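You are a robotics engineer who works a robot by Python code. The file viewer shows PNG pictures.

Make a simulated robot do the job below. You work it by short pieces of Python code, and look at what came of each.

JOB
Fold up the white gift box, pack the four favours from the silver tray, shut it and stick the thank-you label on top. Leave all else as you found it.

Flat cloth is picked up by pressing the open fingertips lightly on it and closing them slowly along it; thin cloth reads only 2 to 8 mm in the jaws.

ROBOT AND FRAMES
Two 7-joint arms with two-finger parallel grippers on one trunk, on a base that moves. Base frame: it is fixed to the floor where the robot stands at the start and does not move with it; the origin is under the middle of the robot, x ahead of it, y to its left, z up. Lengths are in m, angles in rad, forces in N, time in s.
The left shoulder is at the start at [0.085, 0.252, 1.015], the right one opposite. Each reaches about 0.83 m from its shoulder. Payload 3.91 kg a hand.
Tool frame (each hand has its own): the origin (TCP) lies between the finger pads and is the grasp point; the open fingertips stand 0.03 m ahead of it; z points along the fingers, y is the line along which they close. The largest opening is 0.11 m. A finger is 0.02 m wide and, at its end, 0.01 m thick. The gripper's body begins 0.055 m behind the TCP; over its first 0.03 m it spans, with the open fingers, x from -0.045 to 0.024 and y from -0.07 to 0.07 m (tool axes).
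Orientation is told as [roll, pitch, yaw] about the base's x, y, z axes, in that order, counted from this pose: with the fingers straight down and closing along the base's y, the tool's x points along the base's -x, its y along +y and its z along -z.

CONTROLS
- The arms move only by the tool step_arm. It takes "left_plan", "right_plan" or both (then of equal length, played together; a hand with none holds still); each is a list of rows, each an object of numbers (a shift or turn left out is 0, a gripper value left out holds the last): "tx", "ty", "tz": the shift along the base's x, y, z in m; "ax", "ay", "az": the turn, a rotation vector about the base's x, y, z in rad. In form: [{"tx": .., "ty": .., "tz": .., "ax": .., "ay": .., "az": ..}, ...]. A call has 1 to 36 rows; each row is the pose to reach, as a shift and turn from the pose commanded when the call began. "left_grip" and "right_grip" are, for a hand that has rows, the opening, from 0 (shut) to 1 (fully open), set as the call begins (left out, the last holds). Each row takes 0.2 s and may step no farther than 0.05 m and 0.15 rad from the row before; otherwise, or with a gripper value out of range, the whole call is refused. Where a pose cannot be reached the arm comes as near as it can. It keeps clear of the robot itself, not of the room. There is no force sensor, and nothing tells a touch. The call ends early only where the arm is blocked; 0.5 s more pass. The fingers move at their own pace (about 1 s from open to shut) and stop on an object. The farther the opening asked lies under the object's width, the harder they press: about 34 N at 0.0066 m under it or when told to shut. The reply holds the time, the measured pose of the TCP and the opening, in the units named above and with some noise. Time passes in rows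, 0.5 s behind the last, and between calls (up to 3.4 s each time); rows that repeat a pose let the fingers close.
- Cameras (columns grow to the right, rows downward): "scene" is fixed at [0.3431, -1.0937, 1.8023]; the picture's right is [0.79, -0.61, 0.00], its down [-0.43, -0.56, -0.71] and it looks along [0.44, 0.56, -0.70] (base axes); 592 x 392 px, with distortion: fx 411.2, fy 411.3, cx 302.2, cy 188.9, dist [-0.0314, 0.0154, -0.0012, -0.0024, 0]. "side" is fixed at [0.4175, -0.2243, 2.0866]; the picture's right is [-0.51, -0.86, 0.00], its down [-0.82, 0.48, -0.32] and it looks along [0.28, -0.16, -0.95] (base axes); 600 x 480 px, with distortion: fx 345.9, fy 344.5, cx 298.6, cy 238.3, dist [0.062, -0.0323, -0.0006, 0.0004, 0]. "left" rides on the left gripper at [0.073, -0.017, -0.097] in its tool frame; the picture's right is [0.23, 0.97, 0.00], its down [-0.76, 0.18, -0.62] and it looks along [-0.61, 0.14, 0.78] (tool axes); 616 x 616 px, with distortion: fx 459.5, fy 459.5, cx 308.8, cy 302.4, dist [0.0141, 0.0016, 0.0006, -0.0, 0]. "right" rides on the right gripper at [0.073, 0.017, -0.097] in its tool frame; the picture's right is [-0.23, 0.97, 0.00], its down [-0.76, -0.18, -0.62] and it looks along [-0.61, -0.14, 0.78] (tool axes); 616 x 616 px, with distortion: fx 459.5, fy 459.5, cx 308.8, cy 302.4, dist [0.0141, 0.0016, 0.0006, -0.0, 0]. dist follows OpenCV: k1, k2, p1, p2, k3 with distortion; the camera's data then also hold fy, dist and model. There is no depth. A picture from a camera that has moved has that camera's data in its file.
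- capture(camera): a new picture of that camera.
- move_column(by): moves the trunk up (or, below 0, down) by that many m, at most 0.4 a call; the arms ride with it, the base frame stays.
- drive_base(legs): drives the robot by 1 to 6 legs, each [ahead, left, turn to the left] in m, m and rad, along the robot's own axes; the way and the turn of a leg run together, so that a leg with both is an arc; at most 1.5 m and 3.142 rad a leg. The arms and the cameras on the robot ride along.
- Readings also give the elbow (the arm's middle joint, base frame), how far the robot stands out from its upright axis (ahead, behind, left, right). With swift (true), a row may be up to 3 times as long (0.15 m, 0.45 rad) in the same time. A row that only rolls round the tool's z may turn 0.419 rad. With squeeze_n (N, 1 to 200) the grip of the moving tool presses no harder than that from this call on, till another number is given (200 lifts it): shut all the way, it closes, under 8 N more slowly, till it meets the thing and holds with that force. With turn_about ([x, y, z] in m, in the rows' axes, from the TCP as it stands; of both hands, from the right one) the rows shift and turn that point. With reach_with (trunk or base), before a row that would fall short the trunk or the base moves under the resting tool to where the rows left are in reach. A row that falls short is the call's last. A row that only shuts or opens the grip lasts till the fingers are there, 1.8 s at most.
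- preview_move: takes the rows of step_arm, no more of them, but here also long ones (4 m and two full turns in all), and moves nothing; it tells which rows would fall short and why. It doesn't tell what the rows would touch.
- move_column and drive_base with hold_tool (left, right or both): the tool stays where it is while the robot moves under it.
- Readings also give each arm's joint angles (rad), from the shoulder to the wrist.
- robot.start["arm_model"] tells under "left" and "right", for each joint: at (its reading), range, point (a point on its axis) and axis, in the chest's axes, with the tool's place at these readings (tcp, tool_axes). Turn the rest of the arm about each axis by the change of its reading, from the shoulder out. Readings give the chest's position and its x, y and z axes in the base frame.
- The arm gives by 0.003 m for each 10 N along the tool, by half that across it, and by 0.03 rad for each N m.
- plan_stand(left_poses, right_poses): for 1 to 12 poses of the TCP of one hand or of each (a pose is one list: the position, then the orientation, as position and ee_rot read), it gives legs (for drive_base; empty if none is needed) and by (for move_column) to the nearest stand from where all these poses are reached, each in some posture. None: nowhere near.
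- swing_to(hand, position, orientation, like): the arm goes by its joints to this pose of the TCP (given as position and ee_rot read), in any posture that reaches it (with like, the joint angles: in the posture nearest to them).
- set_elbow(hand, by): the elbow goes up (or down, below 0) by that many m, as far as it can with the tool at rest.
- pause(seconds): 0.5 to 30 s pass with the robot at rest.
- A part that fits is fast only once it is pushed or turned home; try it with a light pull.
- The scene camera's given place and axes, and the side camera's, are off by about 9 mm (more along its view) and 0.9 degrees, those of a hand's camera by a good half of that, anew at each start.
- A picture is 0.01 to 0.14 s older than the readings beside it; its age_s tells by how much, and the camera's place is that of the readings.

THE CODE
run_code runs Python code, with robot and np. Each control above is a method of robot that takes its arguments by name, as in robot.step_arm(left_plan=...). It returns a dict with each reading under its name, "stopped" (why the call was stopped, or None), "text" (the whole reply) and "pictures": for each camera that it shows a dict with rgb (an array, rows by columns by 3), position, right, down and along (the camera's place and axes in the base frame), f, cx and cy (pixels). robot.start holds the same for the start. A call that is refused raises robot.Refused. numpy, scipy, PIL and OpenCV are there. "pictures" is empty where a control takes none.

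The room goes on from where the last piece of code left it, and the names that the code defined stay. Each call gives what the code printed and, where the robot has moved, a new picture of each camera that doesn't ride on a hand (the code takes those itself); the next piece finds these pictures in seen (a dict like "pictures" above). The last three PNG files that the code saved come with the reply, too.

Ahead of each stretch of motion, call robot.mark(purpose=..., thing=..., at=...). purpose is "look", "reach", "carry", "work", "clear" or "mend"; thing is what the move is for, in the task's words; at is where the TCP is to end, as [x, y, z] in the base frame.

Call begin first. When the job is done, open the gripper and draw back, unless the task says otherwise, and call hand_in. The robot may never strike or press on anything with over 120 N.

Request:
begin()

```text
The code runs in /workdir/runs/start0.
t: 0.0
left_position: [0.5371, 0.1586, 0.9925]
left_ee_rot: [0.0, 0.0, 0.003]
left_gripper_width: 0.1099
left_joint angles: [2.41, 0.557, -1.393, 1.593, -1.36, 1.862, -2.056]
left_elbow: [0.3726, 0.4017, 1.0896]
right_position: [0.4581, -0.3287, 1.0185]
right_ee_rot: [0.001, -0.001, -0.004]
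right_gripper_width: 0.1099
right_joint angles: [0.218, 2.293, 0.611, 1.876, 2.229, -1.468, 0.632]
right_elbow: [0.1979, -0.4908, 1.2212]
trunk travel left (down, up): [-0.275, 0.239]
robot x, y, heading: [-0.0017, -0.0, -0.0]
stands out: [0.586, 0.319, 0.475, 0.571]
chest position: [0.0684, -0.0003, 1.0274]
chest axes: [[0.82, 0.0, -0.5723], [0.0, 1.0, 0.0], [0.5723, 0.0, 0.82]]
at 0 s; pictures: scene, side
```

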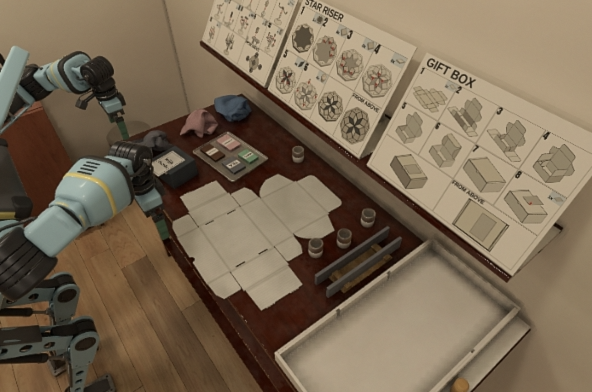

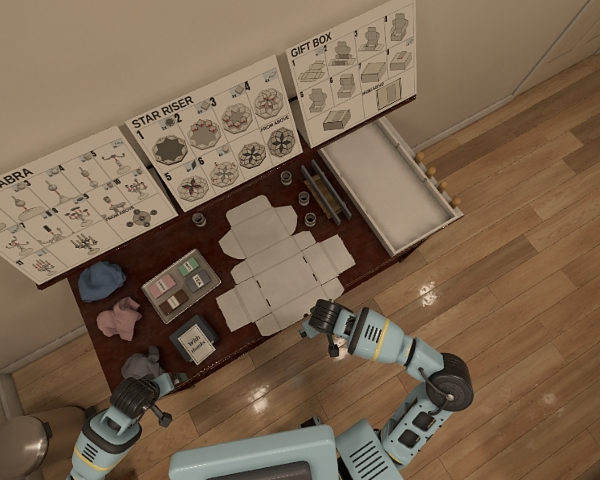

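```python
from PIL import Image
import cv2, json
print(robot.start.keys())
print(robot.start['text'])
print({k:(v.keys()) for k,v in robot.start['pictures'].items()})
print(robot.start['arm_model'])
P={}
for c in ['scene','side','left','right']:
    r=robot.capture(camera=c)
    P[c]=r['pictures'][c]
    print(c,{k:v for k,v in P[c].items() if k!='rgb'})
def save(name,im,s=1,box=None):
    im=im['rgb'] if isinstance(im,dict) else im
    im=np.asarray(im)
    if box is not None:
        x0,y0,x1,y1=box; im=im[y0:y1,x0:x1]
    im=cv2.resize(im,None,fx=s,fy=s,interpolation=cv2.INTER_CUBIC)
    Image.fromarray(im).save(name)
save('scene_poster.png',P['scene'],5,(360,45,592,290))
save('l.png',P['left'],1.5)
save('r.png',P['right'],1.5)
```

```text
dict_keys(['stopped', 'text', 't', 'left_position', 'left_ee_rot', 'left_gripper_width', 'left_joint angles', 'left_elbow', 'right_position', 'right_ee_rot', 'right_gripper_width', 'right_joint angles', 'right_elbow', 'trunk travel left (down, up)', 'robot x, y, heading', 'stands out', 'chest position', 'chest axes', 'pictures', 'arm_model'])
t: 0.0
left_position: [0.5371, 0.1586, 0.9925]
left_ee_rot: [0.0, 0.0, 0.003]
left_gripper_width: 0.1099
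left_joint angles: [2.41, 0.557, -1.393, 1.593, -1.36, 1.862, -2.056]
left_elbow: [0.3726, 0.4017, 1.0896]
right_position: [0.4581, -0.3287, 1.0185]
right_ee_rot: [0.001, -0.001, -0.004]
right_gripper_width: 0.1099
right_joint angles: [0.218, 2.293, 0.611, 1.876, 2.229, -1.468, 0.632]
right_elbow: [0.1979, -0.4908, 1.2212]
trunk travel left (down, up): [-0.275, 0.239]
robot x, y, heading: [-0.0017, -0.0, -0.0]
stands out: [0.586, 0.319, 0.475, 0.571]
chest position: [0.0684, -0.0003, 1.0274]
chest axes: [[0.82, 0.0, -0.5723], [0.0, 1.0, 0.0], [0.5723, 0.0, 0.82]]
{'scene': dict_keys(['position', 'right', 'down', 'along', 'f', 'cx', 'cy', 'fy', 'dist', 'model', 'age_s', 'rgb']), 'right': dict_keys(['position', 'right', 'down', 'along', 'f', 'cx', 'cy', 'fy', 'dist', 'model', 'age_s', 'rgb']), 'left': dict_keys(['position', 'right', 'down', 'along', 'f', 'cx', 'cy', 'fy', 'dist', 'model', 'age_s', 'rgb']), 'side': dict_keys(['position', 'right', 'down', 'along', 'f', 'cx', 'cy', 'fy', 'dist', 'model', 'age_s', 'rgb'])}
{'left': {'at': [2.41082, 0.55693, -1.39207, 1.59331, -1.36014, 1.86227, -2.0553], 'range': [[-1.15192, 2.96706], [-0.40143, 2.56563], [-2.56563, 2.56563], [0.03491, 2.51327], [-2.86234, 2.86234], [-2.00713, 2.00713], [-3.00197, 3.00197]], 'point': [[0.02, 0.182, 0.0], [0.02, 0.252, 0.0], [0.0766, 0.3048, 0.0631], [0.215, 0.4028, 0.2255], [0.252, 0.3349, 0.2932], [0.2942, 0.1579, 0.3959], [0.3257, 0.1579, 0.3508]], 'axis': [[0.0, -1.0, 0.0], [-0.7446, 0.0, 0.6675], [-0.5666, -0.5285, -0.6321], [0.7955, -0.1509, -0.5869], [-0.202, 0.8471, -0.4916], [0.725, 0.4668, 0.5064], [-0.5726, -0.0001, 0.8198]], 'slides': [False, False, False, False, False, False, False], 'tcp': [0.403, 0.1579, 0.2401], 'tool_axes': [[-0.8198, -0.0012, -0.5726], [-0.0011, 1.0, -0.0006],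 [0.5726, 0.0001, -0.8198]]}, 'right': {'at': [0.21834, 2.29424, 0.61104, 1.87571, 2.22966, -1.46817, 0.63268], 'range': [[-1.15192, 2.96706], [-0.40143, 2.56563], [-2.56563, 2.56563], [0.03491, 2.51327], [-2.86234, 2.86234], [-2.00713, 2.00713], [-3.00197, 3.00197]], 'point': [[0.02, -0.182, 0.0], [0.02, -0.252, 0.0], [0.0057, -0.3268, 0.0645], [-0.0065, -0.4901, 0.233], [0.0662, -0.4504, 0.2938], [0.216, -0.3277, 0.3723], [0.2475, -0.3277, 0.3272]], 'axis': [[0.0, -1.0, 0.0], [-0.9763, 0.0, -0.2166], [-0.1434, -0.7496, 0.6462], [-0.6931, 0.5421, 0.475], [0.7169, 0.5873, 0.3757], [0.4839, -0.8071, 0.3384], [0.5727, -0.0003, -0.8197]], 'slides': [False, False, False, False, False, False, False], 'tcp': [0.3248, -0.3277, 0.2165], 'tool_axes': [[-0.8197, 0.001, -0.5727], [0.001, 1.0, 0.0003], [0.5727, -0.0003, -0.8197]]}}
scene {'position': array([ 0.3431, -1.0937,  1.8023]), 'right': array([ 0.79  , -0.6132,  0.    ]), 'down': array([-0.4319, -0.5564, -0.7098]), 'along': array([ 0.4352,  0.5607, -0.7044]), 'f': 411.2, 'cx': 302.2, 'cy': 188.9, 'fy': 411.3, 'dist': array([-0.0314,  0.0154, -0.0012, -0.0024,  0.    ]), 'model': 'radial', 'age_s': 0.094}
side {'position': array([ 0.4175, -0.2243,  2.0866]), 'right': array([-0.5083, -0.8612,  0.    ]), 'down': array([-0.816 ,  0.4817, -0.3195]), 'along': array([ 0.2751, -0.1624, -0.9476]), 'f': 345.9, 'cx': 298.6, 'cy': 238.3, 'fy': 344.5, 'dist': array([ 0.062 , -0.0323, -0.0006,  0.0004,  0.    ]), 'model': 'radial', 'age_s': 0.068}
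left {'position': array([0.4629, 0.1405, 1.0902]), 'right': array([-0.2283,  0.9736,  0.    ]), 'down': array([0.7608, 0.1784, 0.6241]), 'along': array([ 0.6076,  0.1425, -0.7813]), 'f': 459.5, 'cx': 308.8, 'cy': 302.4, 'fy': 459.5, 'dist': array([ 0.0141,  0.0016,  0.0006, -0.    ,  0.    ]), 'model': 'radial', 'age_s': 0.062}
right {'position': array([ 0.3857, -0.3108,  1.1172]), 'right': array([0.2278, 0.9737, 0.0012]), 'down': array([ 0.7609, -0.1789,  0.6238]), 'along': array([ 0.6076, -0.1412, -0.7816]), 'f': 459.5, 'cx': 308.8, 'cy': 302.4, 'fy': 459.5, 'dist': array([ 0.0141,  0.0016,  0.0006, -0.    ,  0.    ]), 'model': 'radial', 'age_s': 0.088}
at 0 s; pictures: scene_poster.png, l.png, r.png
```

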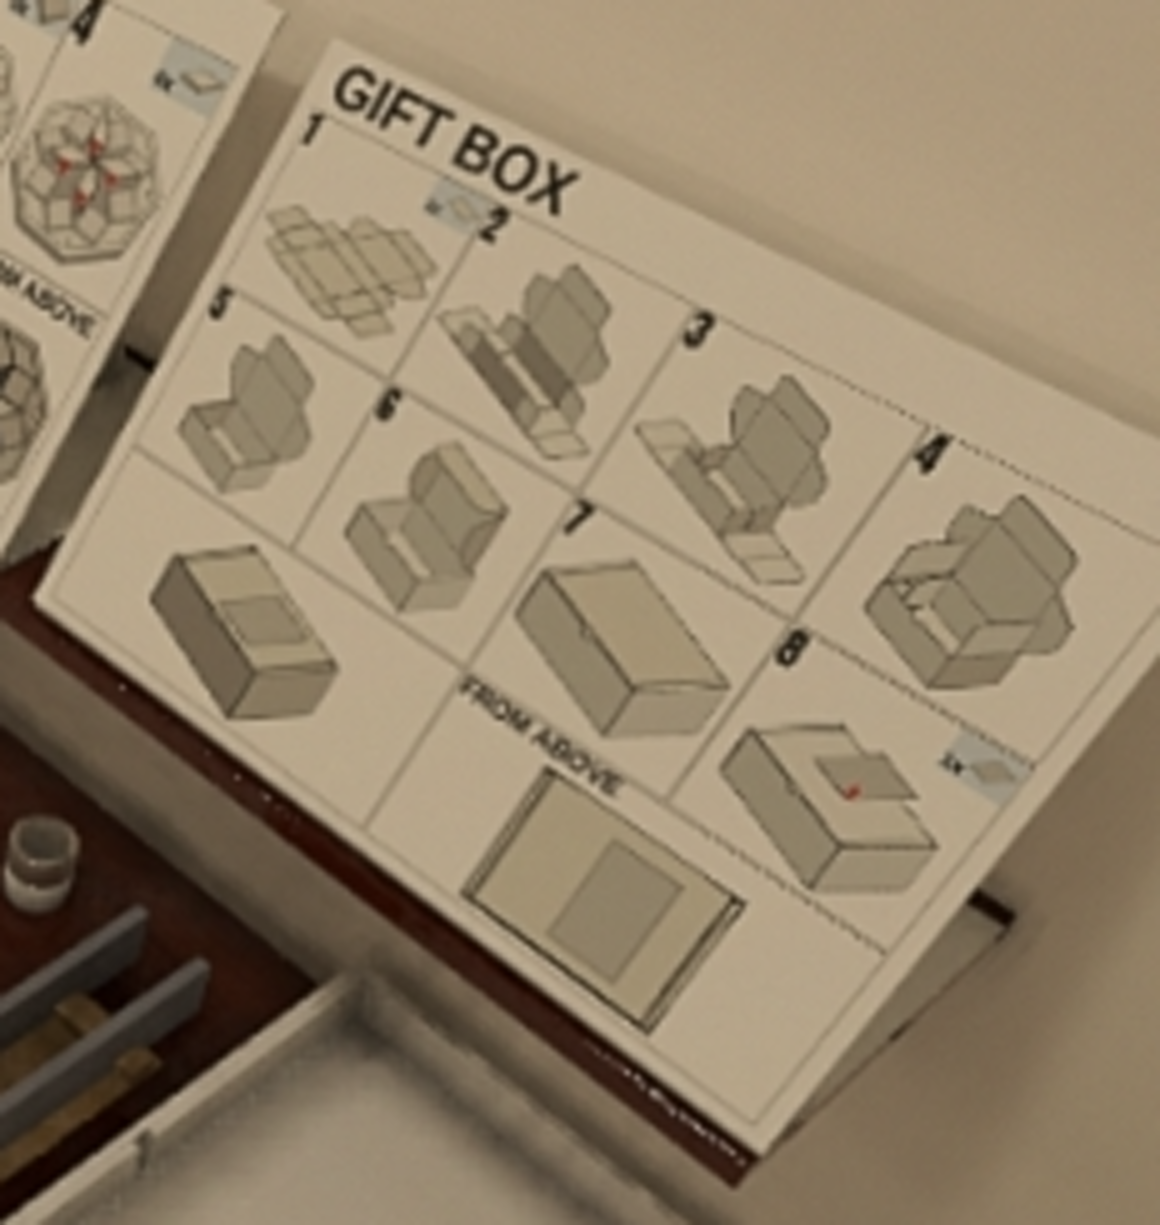

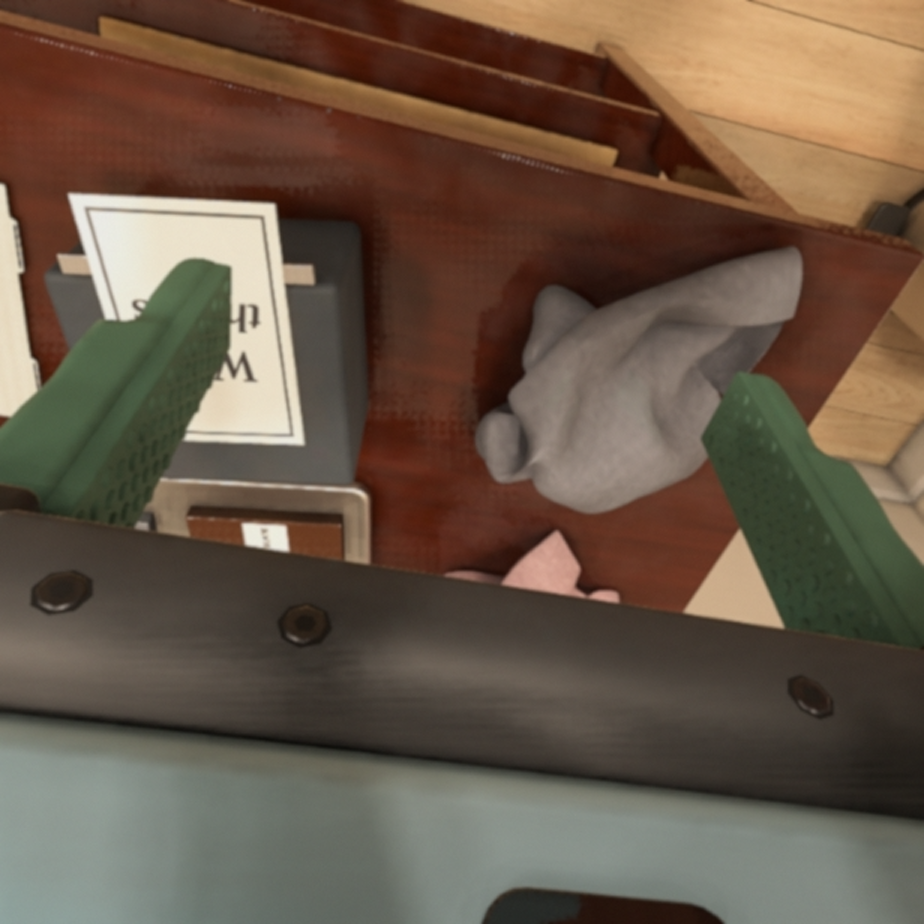

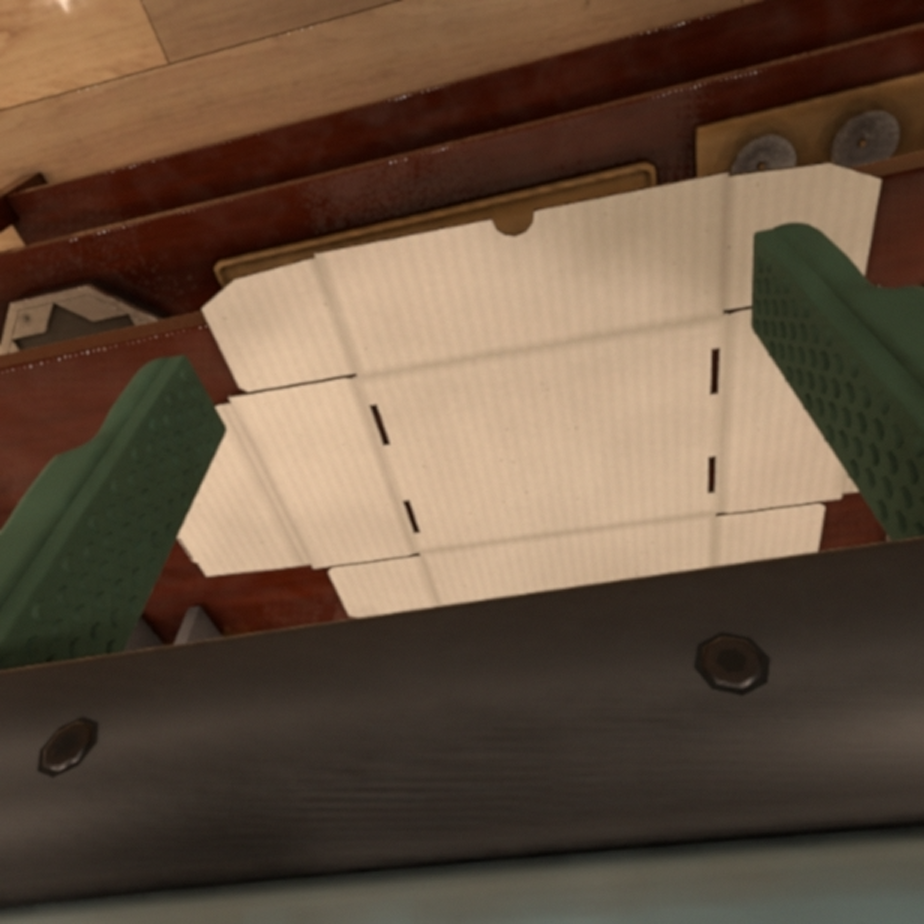

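```python
def avg(c,n=8):
    ims=[]
    for i in range(n):
        p=robot.capture(camera=c)['pictures'][c]; ims.append(p['rgb'].astype(np.float32))
    p=dict(p); p['rgb']=np.clip(np.mean(ims,0)+0.5,0,255).astype(np.uint8)
    return p
for c in ['scene','side','left','right']:
    P[c]=avg(c)
P0=dict(P)
print(robot.capture(camera='side')['t'])
def gam(im,g=0.7):
    im=im['rgb'] if isinstance(im,dict) else im
    return (255*(im/255.)**g).astype(np.uint8)
save('a.png',gam(P['scene']),5,(120,90,410,330))
save('b.png',gam(P['side']),5,(130,160,380,400))
save('c.png',gam(P['side']),8,(280,0,430,150))
```

```text
Traceback (most recent call last):
  File "code2", line 11, in <module>
    print(robot.capture(camera='side')['t'])
          ~~~~~~~~~~~~~~~~~~~~~~~~~~~~^^^^^
KeyError: 't'
at 0 s; pictures: none, as the robot has not moved
```

```python
def gam(im,g=0.7):
    im=im['rgb'] if isinstance(im,dict) else im
    return (255*(im/255.)**g).astype(np.uint8)
save('a.png',gam(P['scene']),5,(120,90,410,330))
save('b.png',gam(P['side']),5,(130,160,380,400))
save('c.png',gam(P['side']),8,(280,0,430,150))
print(robot.capture(camera='side').keys())
```

```text
dict_keys(['stopped', 'text', 'taken', 'pictures'])
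at 0 s; pictures: a.png, b.png, c.png
```

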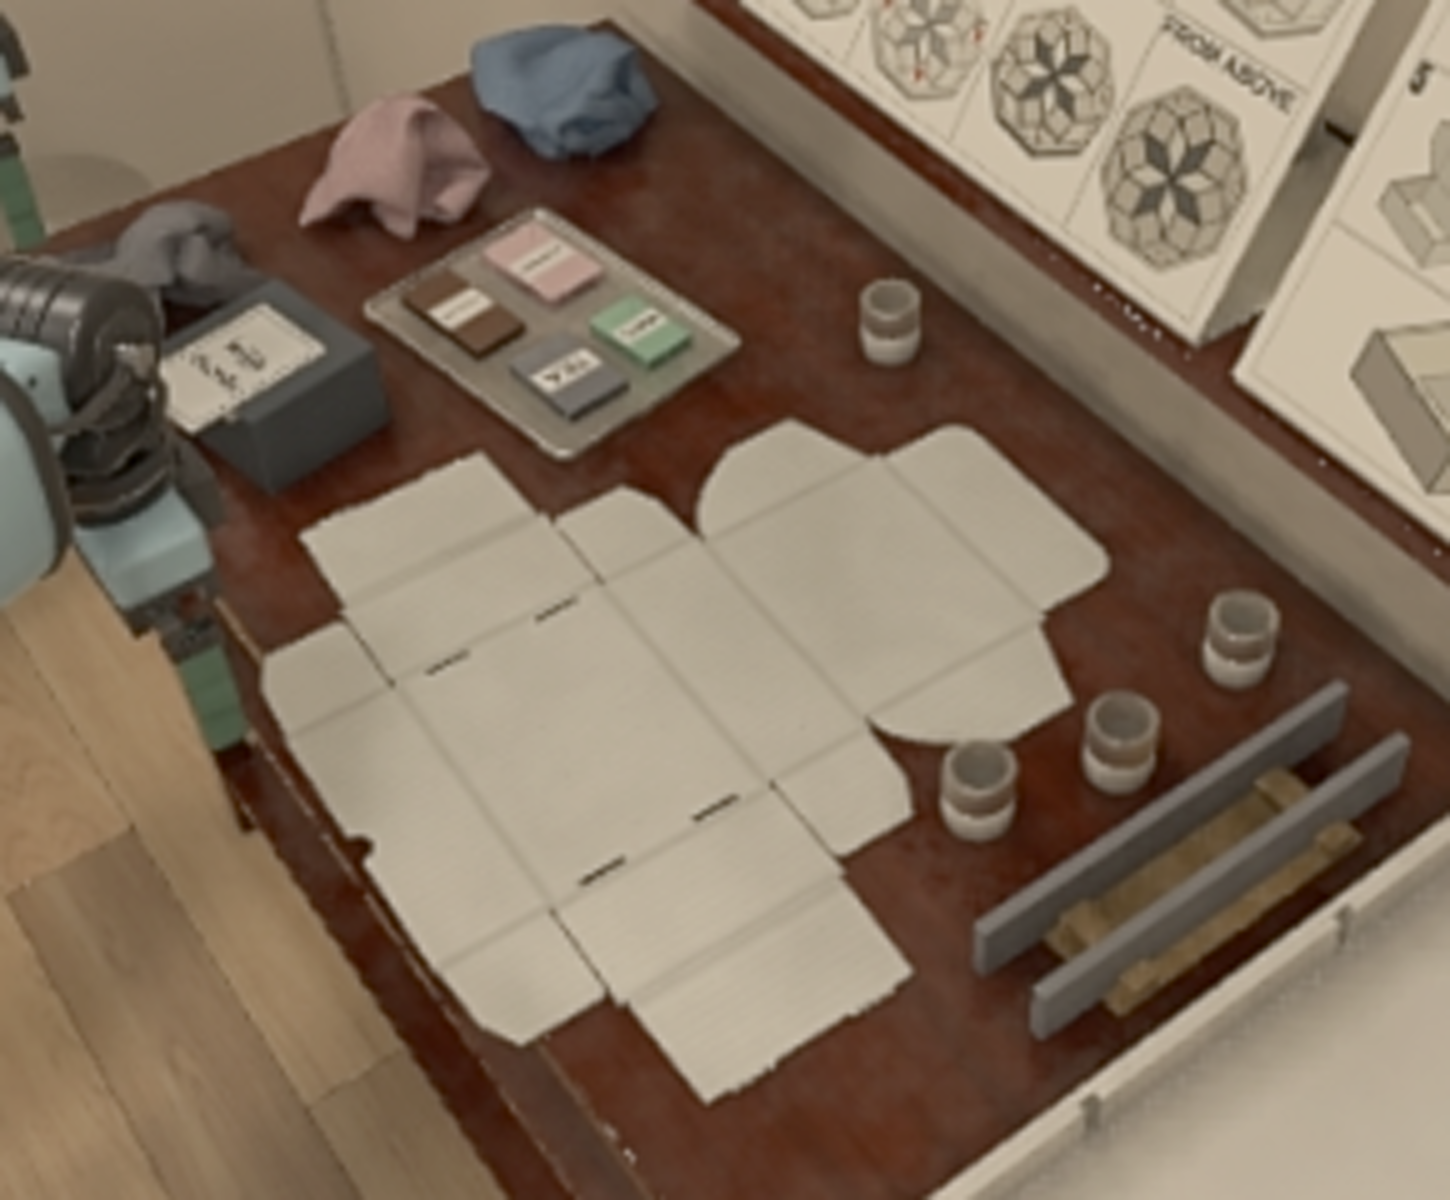

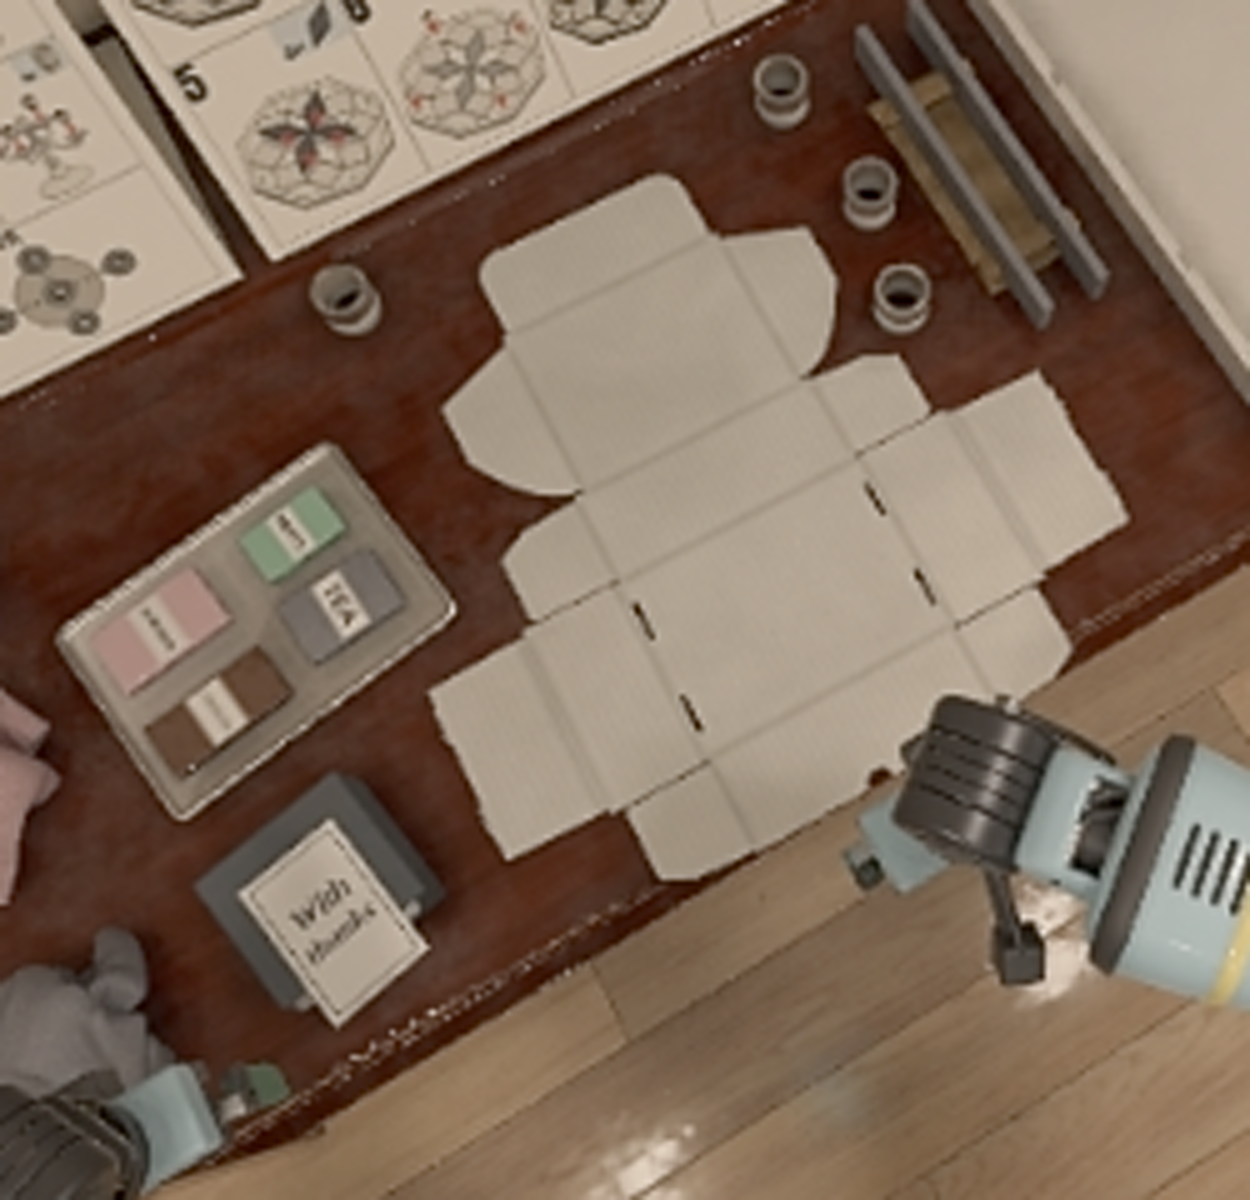

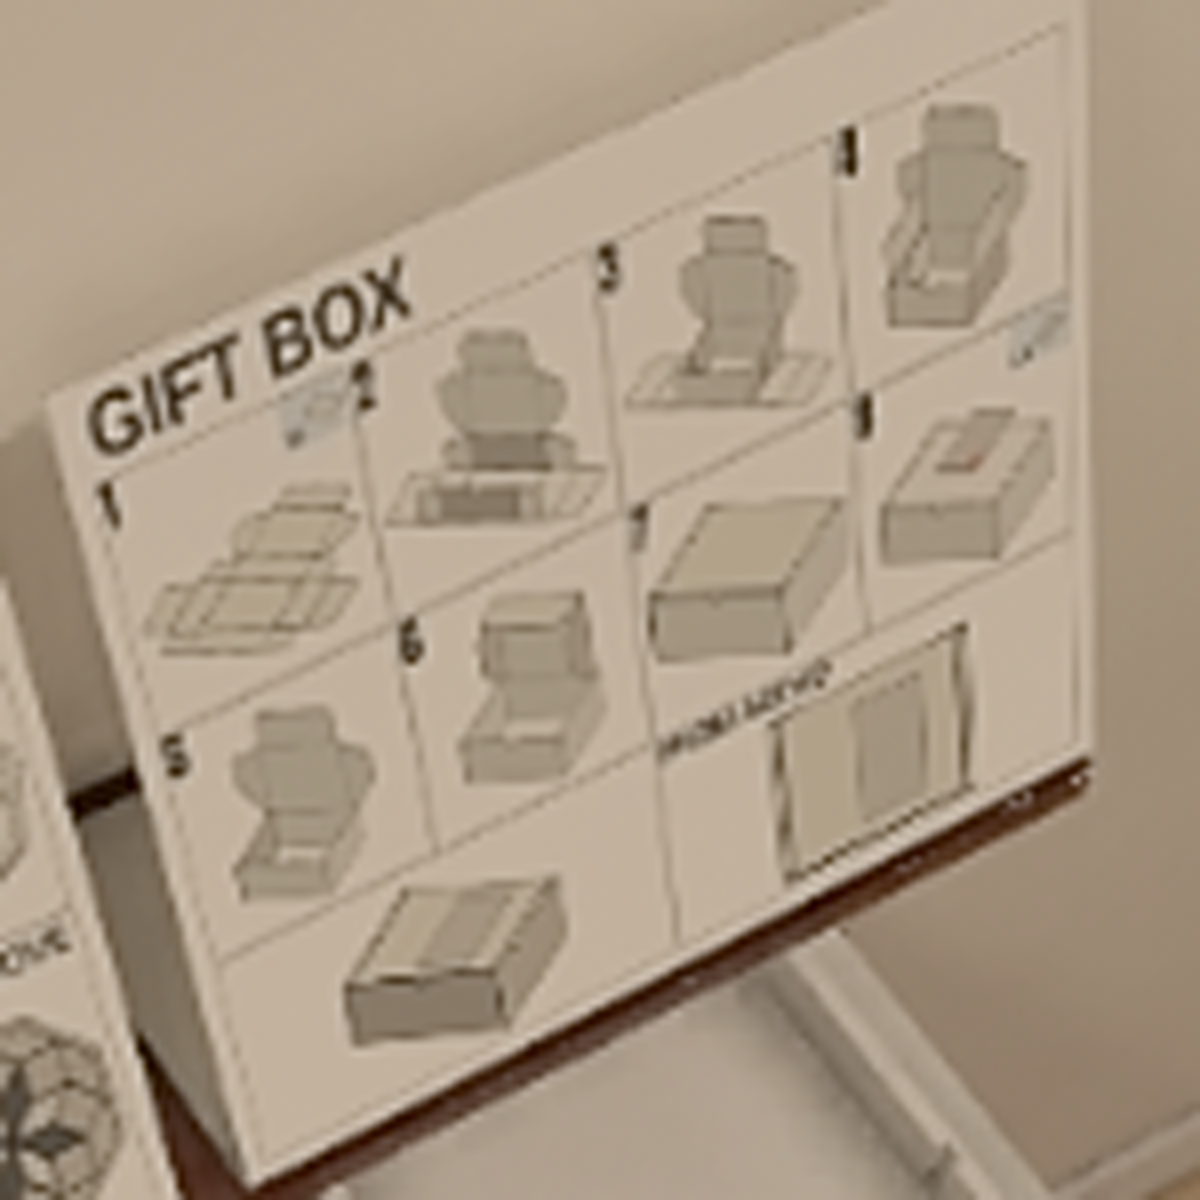

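```python
from scipy.spatial.transform import Rotation as Rot
from scipy.optimize import least_squares
np.set_printoptions(precision=4,suppress=True,linewidth=150)
def KD(p): return np.array([[p['f'],0,p['cx']],[0,p.get('fy',p['f']),p['cy']],[0,0,1.]]),np.array(p['dist'],float)
def camR(p): return np.array([p['right'],p['down'],p['along']],float)
def proj(p,X):
    X=np.atleast_2d(np.array(X,float)); K,D=KD(p)
    Y=(X-np.array(p['position']))@camR(p).T
    uv,_=cv2.projectPoints(Y,np.zeros(3),np.zeros(3),K,D)
    return uv.reshape(-1,2)
def ray(p,uv):
    K,D=KD(p)
    n=cv2.undistortPoints(np.array(uv,float).reshape(-1,1,2),K,D).reshape(-1,2)
    d=np.c_[n,np.ones(len(n))]@camR(p)
    return d/np.linalg.norm(d,axis=1,keepdims=True)
def onz(p,uv,z):
    d=ray(p,uv); o=np.array(p['position'])
    return o+d*((z-o[2])/d[:,2:3])
def tri(obs):
    A=np.zeros((3,3));b=np.zeros(3)
    for p,uv in obs:
        d=ray(p,uv)[0]; M=np.eye(3)-np.outer(d,d); A+=M; b+=M@np.array(p['position'])
    X=np.linalg.solve(A,b)
    return X,[float(np.linalg.norm(proj(p,X)[0]-uv)) for p,uv in obs]
def un(uv,s,o=(0,0)): return (np.array(uv,float)+0.5)/s-0.5+np.array(o)
sc=lambda *uv: un(uv,5,(120,90)); sd=lambda *uv: un(uv,5,(130,160)); h15=lambda *uv: un(uv,1.5)
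F={'FL':(sc(393,685),sd(709,762),h15(725,312)),
   'FR':(sc(553,911),sd(958,627),h15(356,376)),
   'BL':(sc(603,582),sd(617,581),h15(718,514)),
   'BR':(sc(772,783),sd(857,454),h15(419,553)),
   'sFL':(sc(447,662),sd(692,713),h15(715,371)),
   'sBL':(sc(556,609),sd(644,621),h15(712,474)),
   'sFR':(sc(603,871),sd(926,587),h15(380,424)),
   'sBR':(sc(715,807),sd(875,498),h15(411,516)),
   }
for k,(a,b,c) in F.items():
    print(k,tri([(P['scene'],a),(P['side'],b)]),tri([(P['scene'],a),(P['side'],b),(P['right'],c)]),tri([(P['scene'],a),(P['right'],c)])[0])
```

```text
FL (array([ 0.6   , -0.2144,  0.7843]), [0.6251645797270191, 0.49456418252050566]) (array([ 0.5982, -0.2106,  0.7732]), [2.2596243878746956, 1.038303541914391, 9.6657056415433]) [ 0.6006 -0.2047  0.7659]
FR (array([ 0.5925, -0.4262,  0.7842]), [0.7941222551348982, 0.568067325314698]) (array([ 0.5911, -0.4236,  0.7724]), [2.536398753704123, 1.0855498170184505, 8.626178812493078]) [ 0.5915 -0.4208  0.77  ]
BL (array([ 0.7549, -0.2201,  0.7845]), [0.49816464219146095, 0.3942580203652792]) (array([ 0.7562, -0.215 ,  0.7708]), [2.006254693580356, 1.2834784046006753, 6.431502704172465]) [ 0.7607 -0.2085  0.7638]
BR (array([ 0.7477, -0.4298,  0.7867]), [0.3056398894133072, 0.20505962715764092]) (array([ 0.7488, -0.4274,  0.7711]), [2.5767085345257144, 1.251363082081306, 7.6135126232362]) [ 0.7486 -0.4244  0.7691]
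sFL (array([ 0.6368, -0.2209,  0.7872]), [0.41296075561966844, 0.31393285284389666]) (array([ 0.6357, -0.2164,  0.7742]), [2.2292129725509033, 1.2773145292950159, 9.311908303385472]) [ 0.6381 -0.2104  0.7673]
sBL (array([ 0.7167, -0.2232,  0.786 ]), [0.4971798508106944, 0.3903750755291409]) (array([ 0.7173, -0.2184,  0.7721]), [2.156010188170446, 1.2222096620551004, 7.24834511274652]) [ 0.7209 -0.2124  0.7656]
sFR (array([ 0.6305, -0.4212,  0.7859]), [0.6206535466033044, 0.44117733081274524]) (array([ 0.6291, -0.4191,  0.773 ]), [2.719220805507585, 1.043949852569404, 9.342753259005875]) [ 0.6287 -0.4167  0.7714]
sBR (array([ 0.7098, -0.4236,  0.7868]), [0.31044571960288164, 0.20758158844213112]) (array([ 0.7098, -0.4217,  0.7728]), [2.537799455815466, 1.10972702157206, 8.063884511810663]) [ 0.7091 -0.4193  0.7714]
at 0 s; pictures: none, as the robot has not moved
```

```python
def ortho(p,z,xr=(0.45,1.15),yr=(-0.7,0.2),res=0.0007,grid=0.05,g=0.8):
    xs=np.arange(xr[1],xr[0],-res); ys=np.arange(yr[1],yr[0],-res)
    X,Y=np.meshgrid(xs,ys,indexing='ij')
    W=np.c_[X.ravel(),Y.ravel(),np.full(X.size,z)]
    C=(W-np.array(p['position']))@camR(p).T
    K,D=KD(p); a=C[:,0]/C[:,2]; b=C[:,1]/C[:,2]; r2=a*a+b*b
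    k=1+D[0]*r2+D[1]*r2*r2
    u=K[0,0]*(a*k+2*D[2]*a*b+D[3]*(r2+2*a*a))+K[0,2]; v=K[1,1]*(b*k+D[2]*(r2+2*b*b)+2*D[3]*a*b)+K[1,2]
    u[C[:,2]<=0]=-10
    im=cv2.remap(gam(p,g),u.reshape(X.shape).astype(np.float32),v.reshape(X.shape).astype(np.float32),cv2.INTER_CUBIC)
    if grid:
        ov=im.copy()
        for x in np.arange(np.ceil(xr[0]/grid)*grid,xr[1],grid):
            r=int(round((xr[1]-x)/res)); cv2.line(ov,(0,r),(im.shape[1],r),(0,255,255),1); cv2.putText(im,'%.2f'%x,(2,r-2),0,0.45,(255,255,0),1); cv2.putText(ov,'%.2f'%x,(2,r-2),0,0.45,(255,255,0),1)
        for y in np.arange(np.ceil(yr[0]/grid)*grid,yr[1],grid):
            c=int(round((yr[1]-y)/res)); cv2.line(ov,(c,0),(c,im.shape[0]),(0,255,255),1); cv2.putText(im,'%.2f'%y,(c+2,12),0,0.45,(255,255,0),1); cv2.putText(ov,'%.2f'%y,(c+2,12),0,0.45,(255,255,0),1)
        im=cv2.addWeighted(im,0.7,ov,0.3,0)
    return im
save('a.png',ortho(P['side'],0.772))
save('b.png',ortho(P['scene'],0.772))
save('c.png',ortho(P['right'],0.772,(0.48,0.9),(-0.62,-0.04),0.0004))
```

```text
at 0 s; pictures: a.png, b.png, c.png
```

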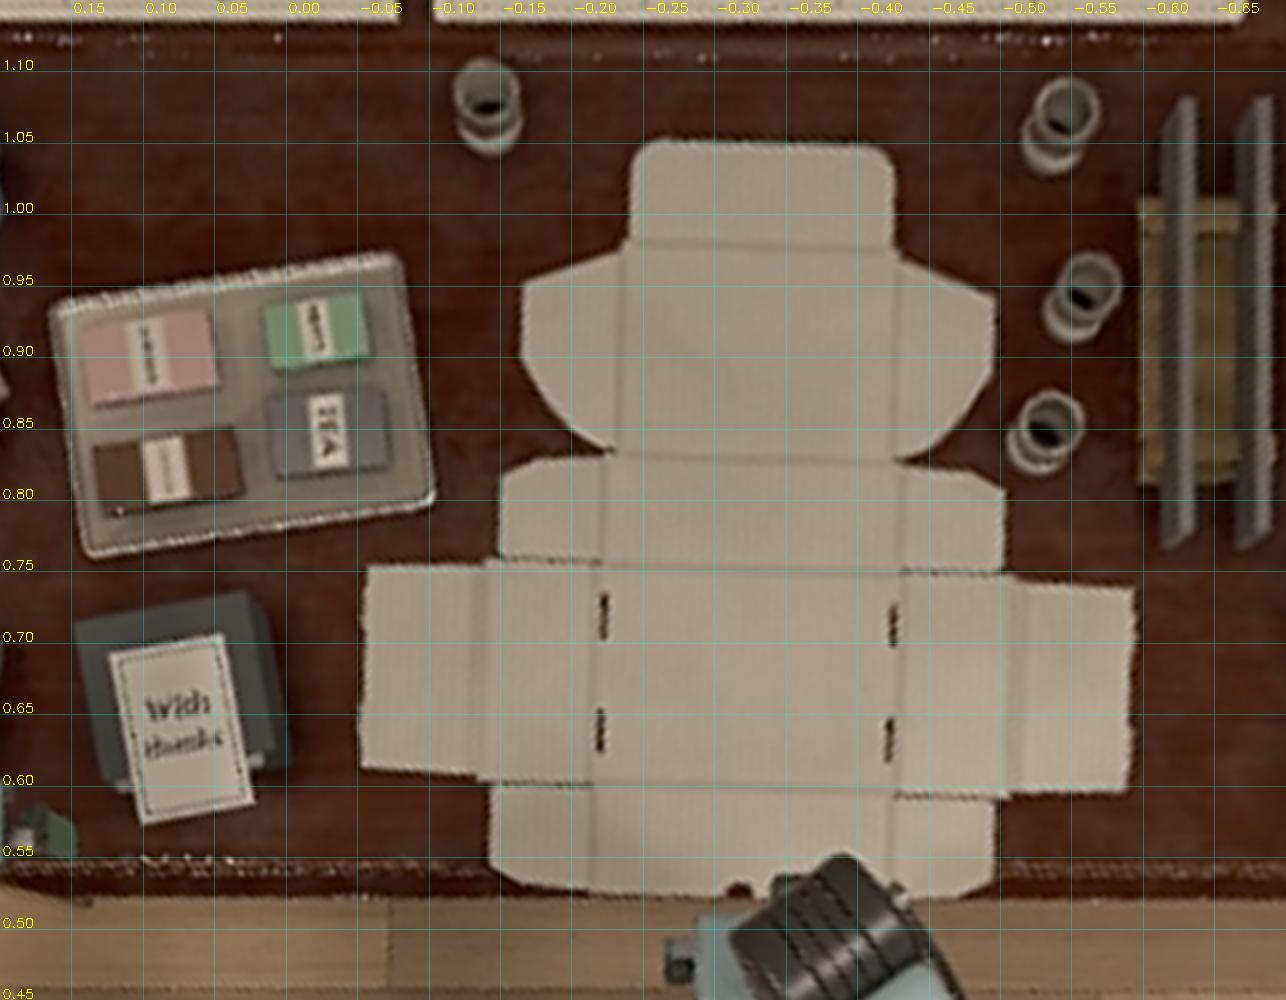

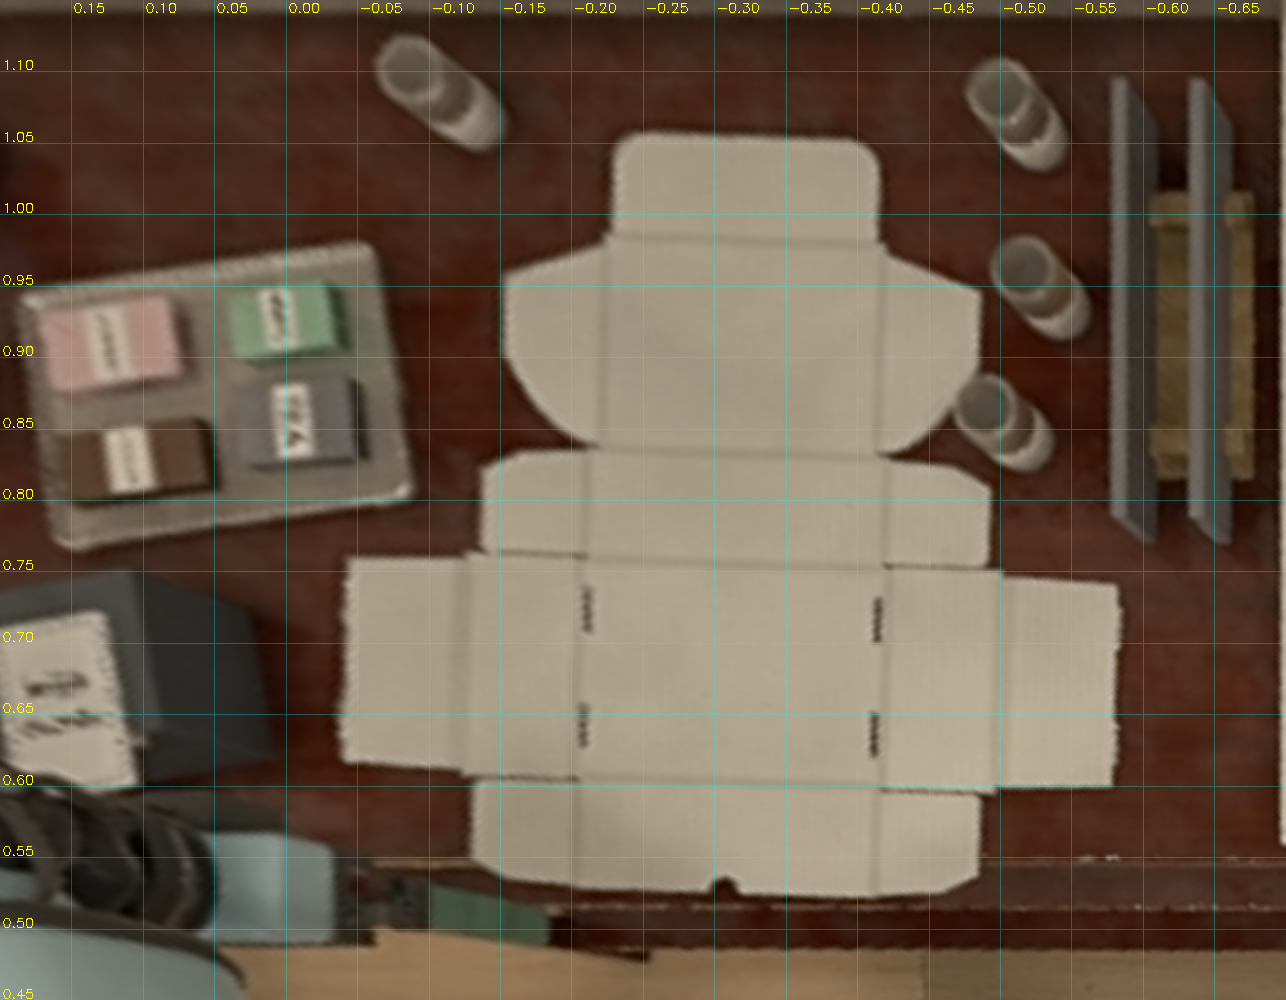

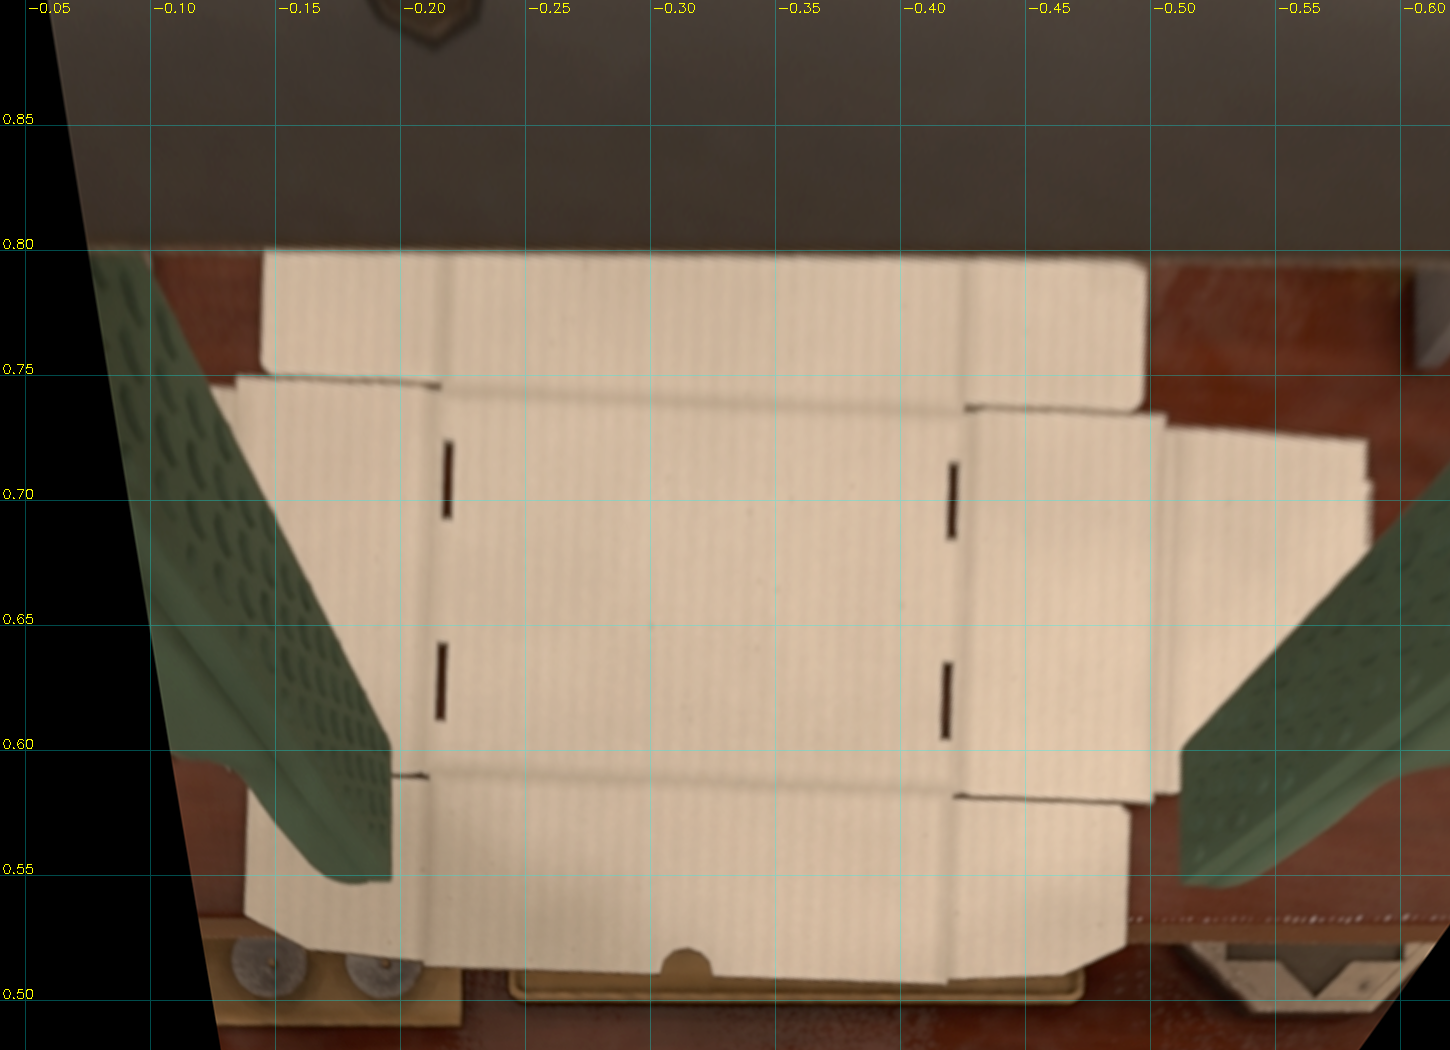

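```python
AM=robot.start['arm_model']
R0=np.diag([-1.,1,-1])
def rpy2R(e): return Rot.from_euler('xyz',e).as_matrix()@R0
def R2rpy(R): return Rot.from_matrix(R@R0.T).as_euler('xyz')
def rv(v): return Rot.from_rotvec(v).as_matrix()
def fk_chest(h,q,allpts=False):
    m=AM[h]; R=np.eye(3); t=np.zeros(3); pts=[]; axs=[]
    for i in range(7):
        p=np.array(m['point'][i]); a=np.array(m['axis'][i]); a=a/np.linalg.norm(a)
        pts.append(R@p+t); axs.append(R@a)
        Ri=rv(a*(q[i]-m['at'][i])); t=t+R@(p-Ri@p); R=R@Ri
    X=R@np.array(m['tcp'])+t; T=R@np.array(m['tool_axes']).T
    return (X,T,np.array(pts),np.array(axs)) if allpts else (X,T)
S=robot.start
def chest(S): return np.array(S['chest position']),np.array(S['chest axes']).T
for h in ['left','right']:
    X,T,pts,axs=fk_chest(h,S[h+'_joint angles'],True); c,C=chest(S)
    print(h,C@X+c,S[h+'_position'],R2rpy(C@T)); print(pts@C.T+c)
def fr(name):
    try: return name()
    except robot.Refused as e: return 'REFUSED '+str(e)
r=robot.plan_stand(left_poses=[[0.92,0.09,0.80,0,0,0],[0.67,-0.25,0.80,0,0,0],[0.67,-0.38,0.80,0,0,0]],right_poses=[[0.67,-0.42,0.80,0,0,0],[0.67,-0.25,0.80,0,0,0]])
print(r)
r=robot.plan_stand(left_poses=[[0.8,-0.15,0.80,0,0,0],[0.67,-0.25,0.80,0,0,0],[0.67,-0.38,0.80,0,0,0]],right_poses=[[0.67,-0.42,0.80,0,0,0],[0.67,-0.25,0.80,0,0,0]])
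print(r)
save('a.png',gam(P['scene'],0.6),3,(0,30,300,392))
save('b.png',gam(P['side'],0.6),3,(50,270,490,480))
```

```text
left [0.5363 0.1577 0.993 ] [0.5371, 0.1586, 0.9925] [0.0005 0.001  0.001 ]
[[0.0848 0.1817 1.016 ]
 [0.0848 0.2517 1.016 ]
 [0.1673 0.3045 1.0352]
 [0.3738 0.4025 1.089 ]
 [0.443  0.3346 1.1232]
 [0.5365 0.1576 1.183 ]
 [0.5365 0.1577 1.128 ]]
right [ 0.4586 -0.3282  1.0188] [0.4581, -0.3287, 1.0185] [ 0.0003 -0.0005 -0.0005]
[[ 0.0848 -0.1823  1.016 ]
 [ 0.0848 -0.2523  1.016 ]
 [ 0.11   -0.3272  1.0769]
 [ 0.1964 -0.4907  1.2219]
 [ 0.2908 -0.451   1.2301]
 [ 0.4586 -0.3283  1.2088]
 [ 0.4586 -0.3283  1.1538]]
{'stopped': None, 'text': 'legs: [[0.225, -0.15, 0.0], [0.0, 0.0, -0.524]]\nby: 0.0', 'legs': [[0.225, -0.15, 0.0], [0.0, 0.0, -0.524]], 'by': 0.0, 'pictures': {}}
{'stopped': None, 'text': 'legs: [[0.225, -0.3, 0.0]]\nby: 0.0', 'legs': [[0.225, -0.3, 0.0]], 'by': 0.0, 'pictures': {}}
at 0 s; pictures: scene, side, a.png, b.png
```

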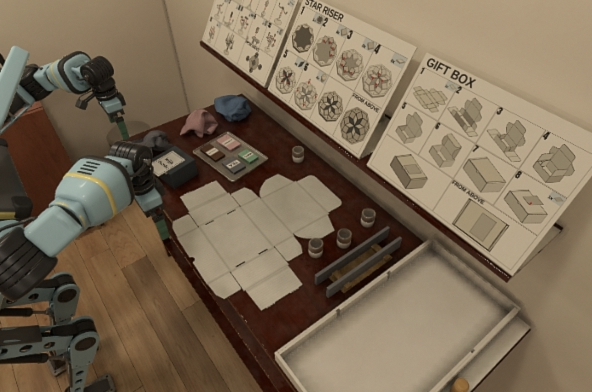

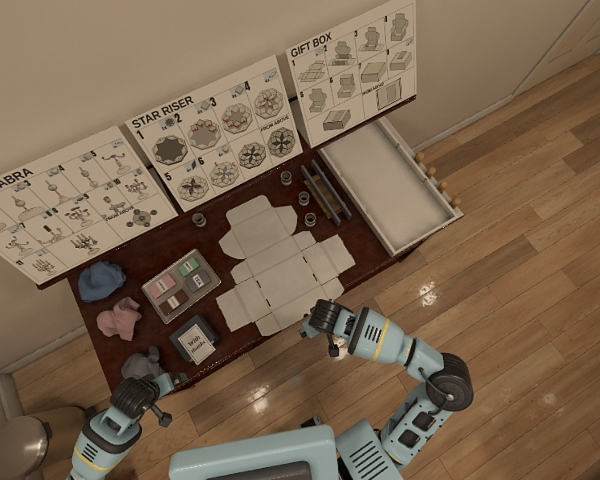

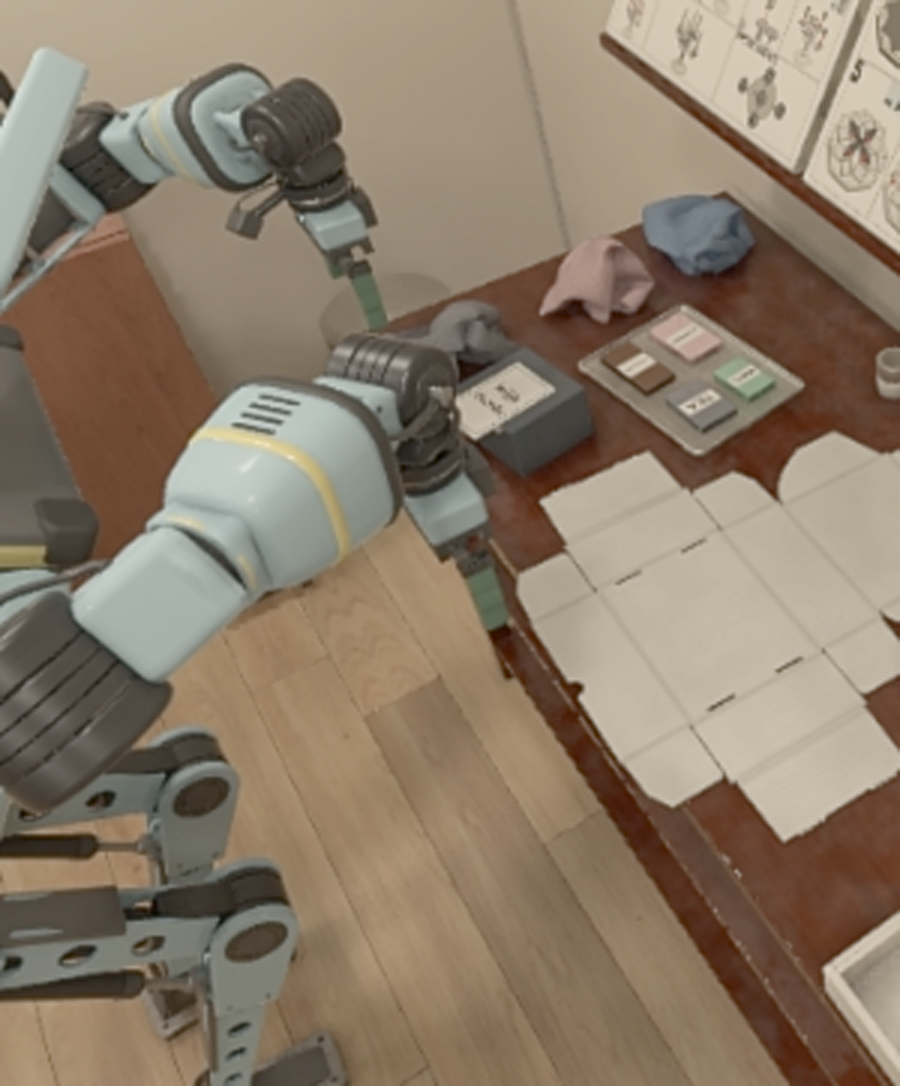

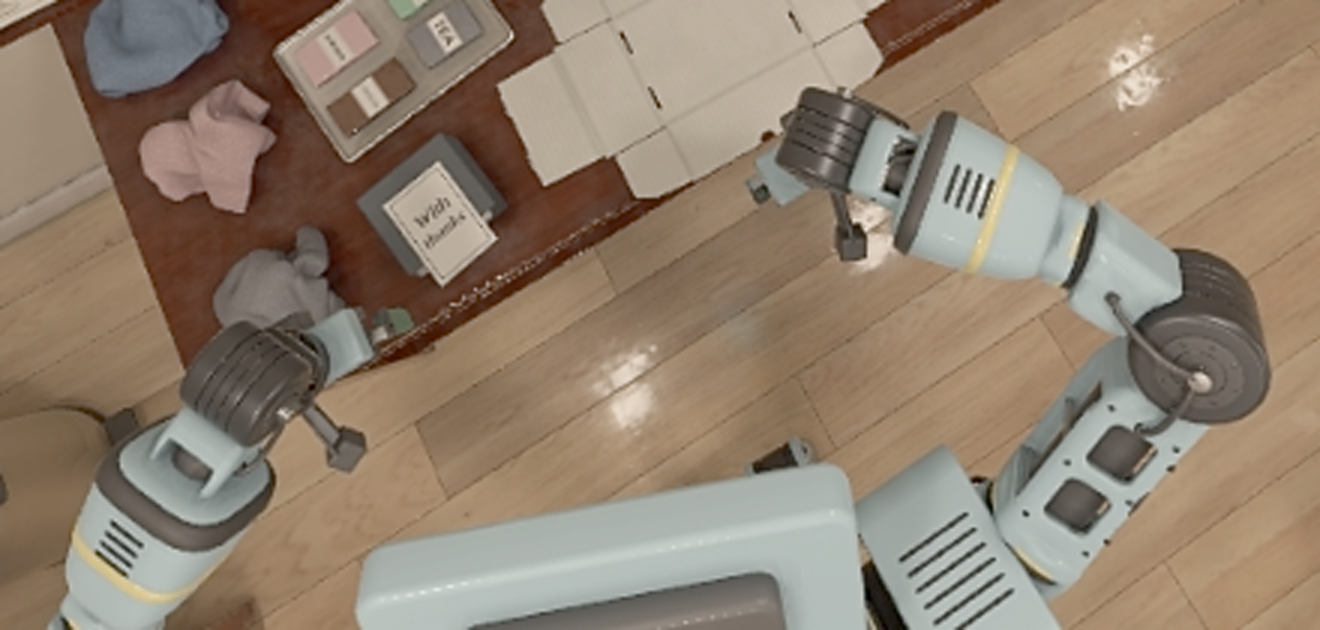

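```python
def pose(S,h): return np.array(S[h+'_position']),rpy2R(S[h+'_ee_rot'])
for h in ['left','right']:
    p,R=pose(S,h)
    print(h,R.T@(P[h]['position']-p),camR(P[h])@R)
    pts=np.array([[x,y,z] for y in(-0.055,0.055) for x in(0.01,-0.01) for z in (0.03,)])
    uv=proj(P[h],pts@R.T+p); print(uv)
    im=cv2.resize(gam(P[h],0.6),None,fx=3,fy=3,interpolation=cv2.INTER_CUBIC)
    for u in uv: cv2.circle(im,tuple(((u+0.5)*3-0.5).round().astype(int).tolist()),4,(255,0,0),1)
    Image.fromarray(im[380:1380]).save(h+'.png')
print('dispenser top corners')
for a,b in [((275,277),(335,775)),((375,352),(425,893)),((325,350),(331,818)),((262,302),(239,890)),((192,433),(429,947))]:
    print(tri([(P['scene'],sc(*a)),(P['side'],sd(*b))]))
print(tri([(P['scene'],sc(978,765)),(P['side'],sd(902,288))]))
```

```text
left [ 0.0743 -0.0179 -0.0977] [[ 0.2254  0.9743  0.    ]
 [-0.7613  0.1761 -0.6241]
 [-0.608   0.1407  0.7813]]
[[134.1214 173.7632]
 [134.5595 232.6627]
 [483.3689 247.0227]
 [457.2348 294.6739]]
right [ 0.0724  0.0177 -0.0988] [[-0.2239  0.9746 -0.    ]
 [-0.7622 -0.1752 -0.6232]
 [-0.6074 -0.1396  0.7821]]
[[132.6241 240.6458]
 [158.852  288.9451]
 [482.6368 166.8948]
 [482.1816 226.5288]]
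dispenser top corners
(array([ 0.6736, -0.0067,  0.9609]), [4.312835397559928, 4.433238808585291])
(array([ 0.6551, -0.0225,  0.8847]), [15.310104715681751, 15.283117861267344])
(array([0.6885, 0.0264, 0.8581]), [0.33011043304355, 0.2818368574436635])
(array([0.6758, 0.0984, 0.8616]), [0.1880623496784539, 0.14344092984033102])
(array([0.5789, 0.0061, 0.8558]), [0.5129723127825397, 0.4554043239373388])
(array([ 0.8351, -0.5225,  0.8304]), [0.09848747245049128, 0.04541217514606171])
at 0 s; pictures: left.png, right.png
```

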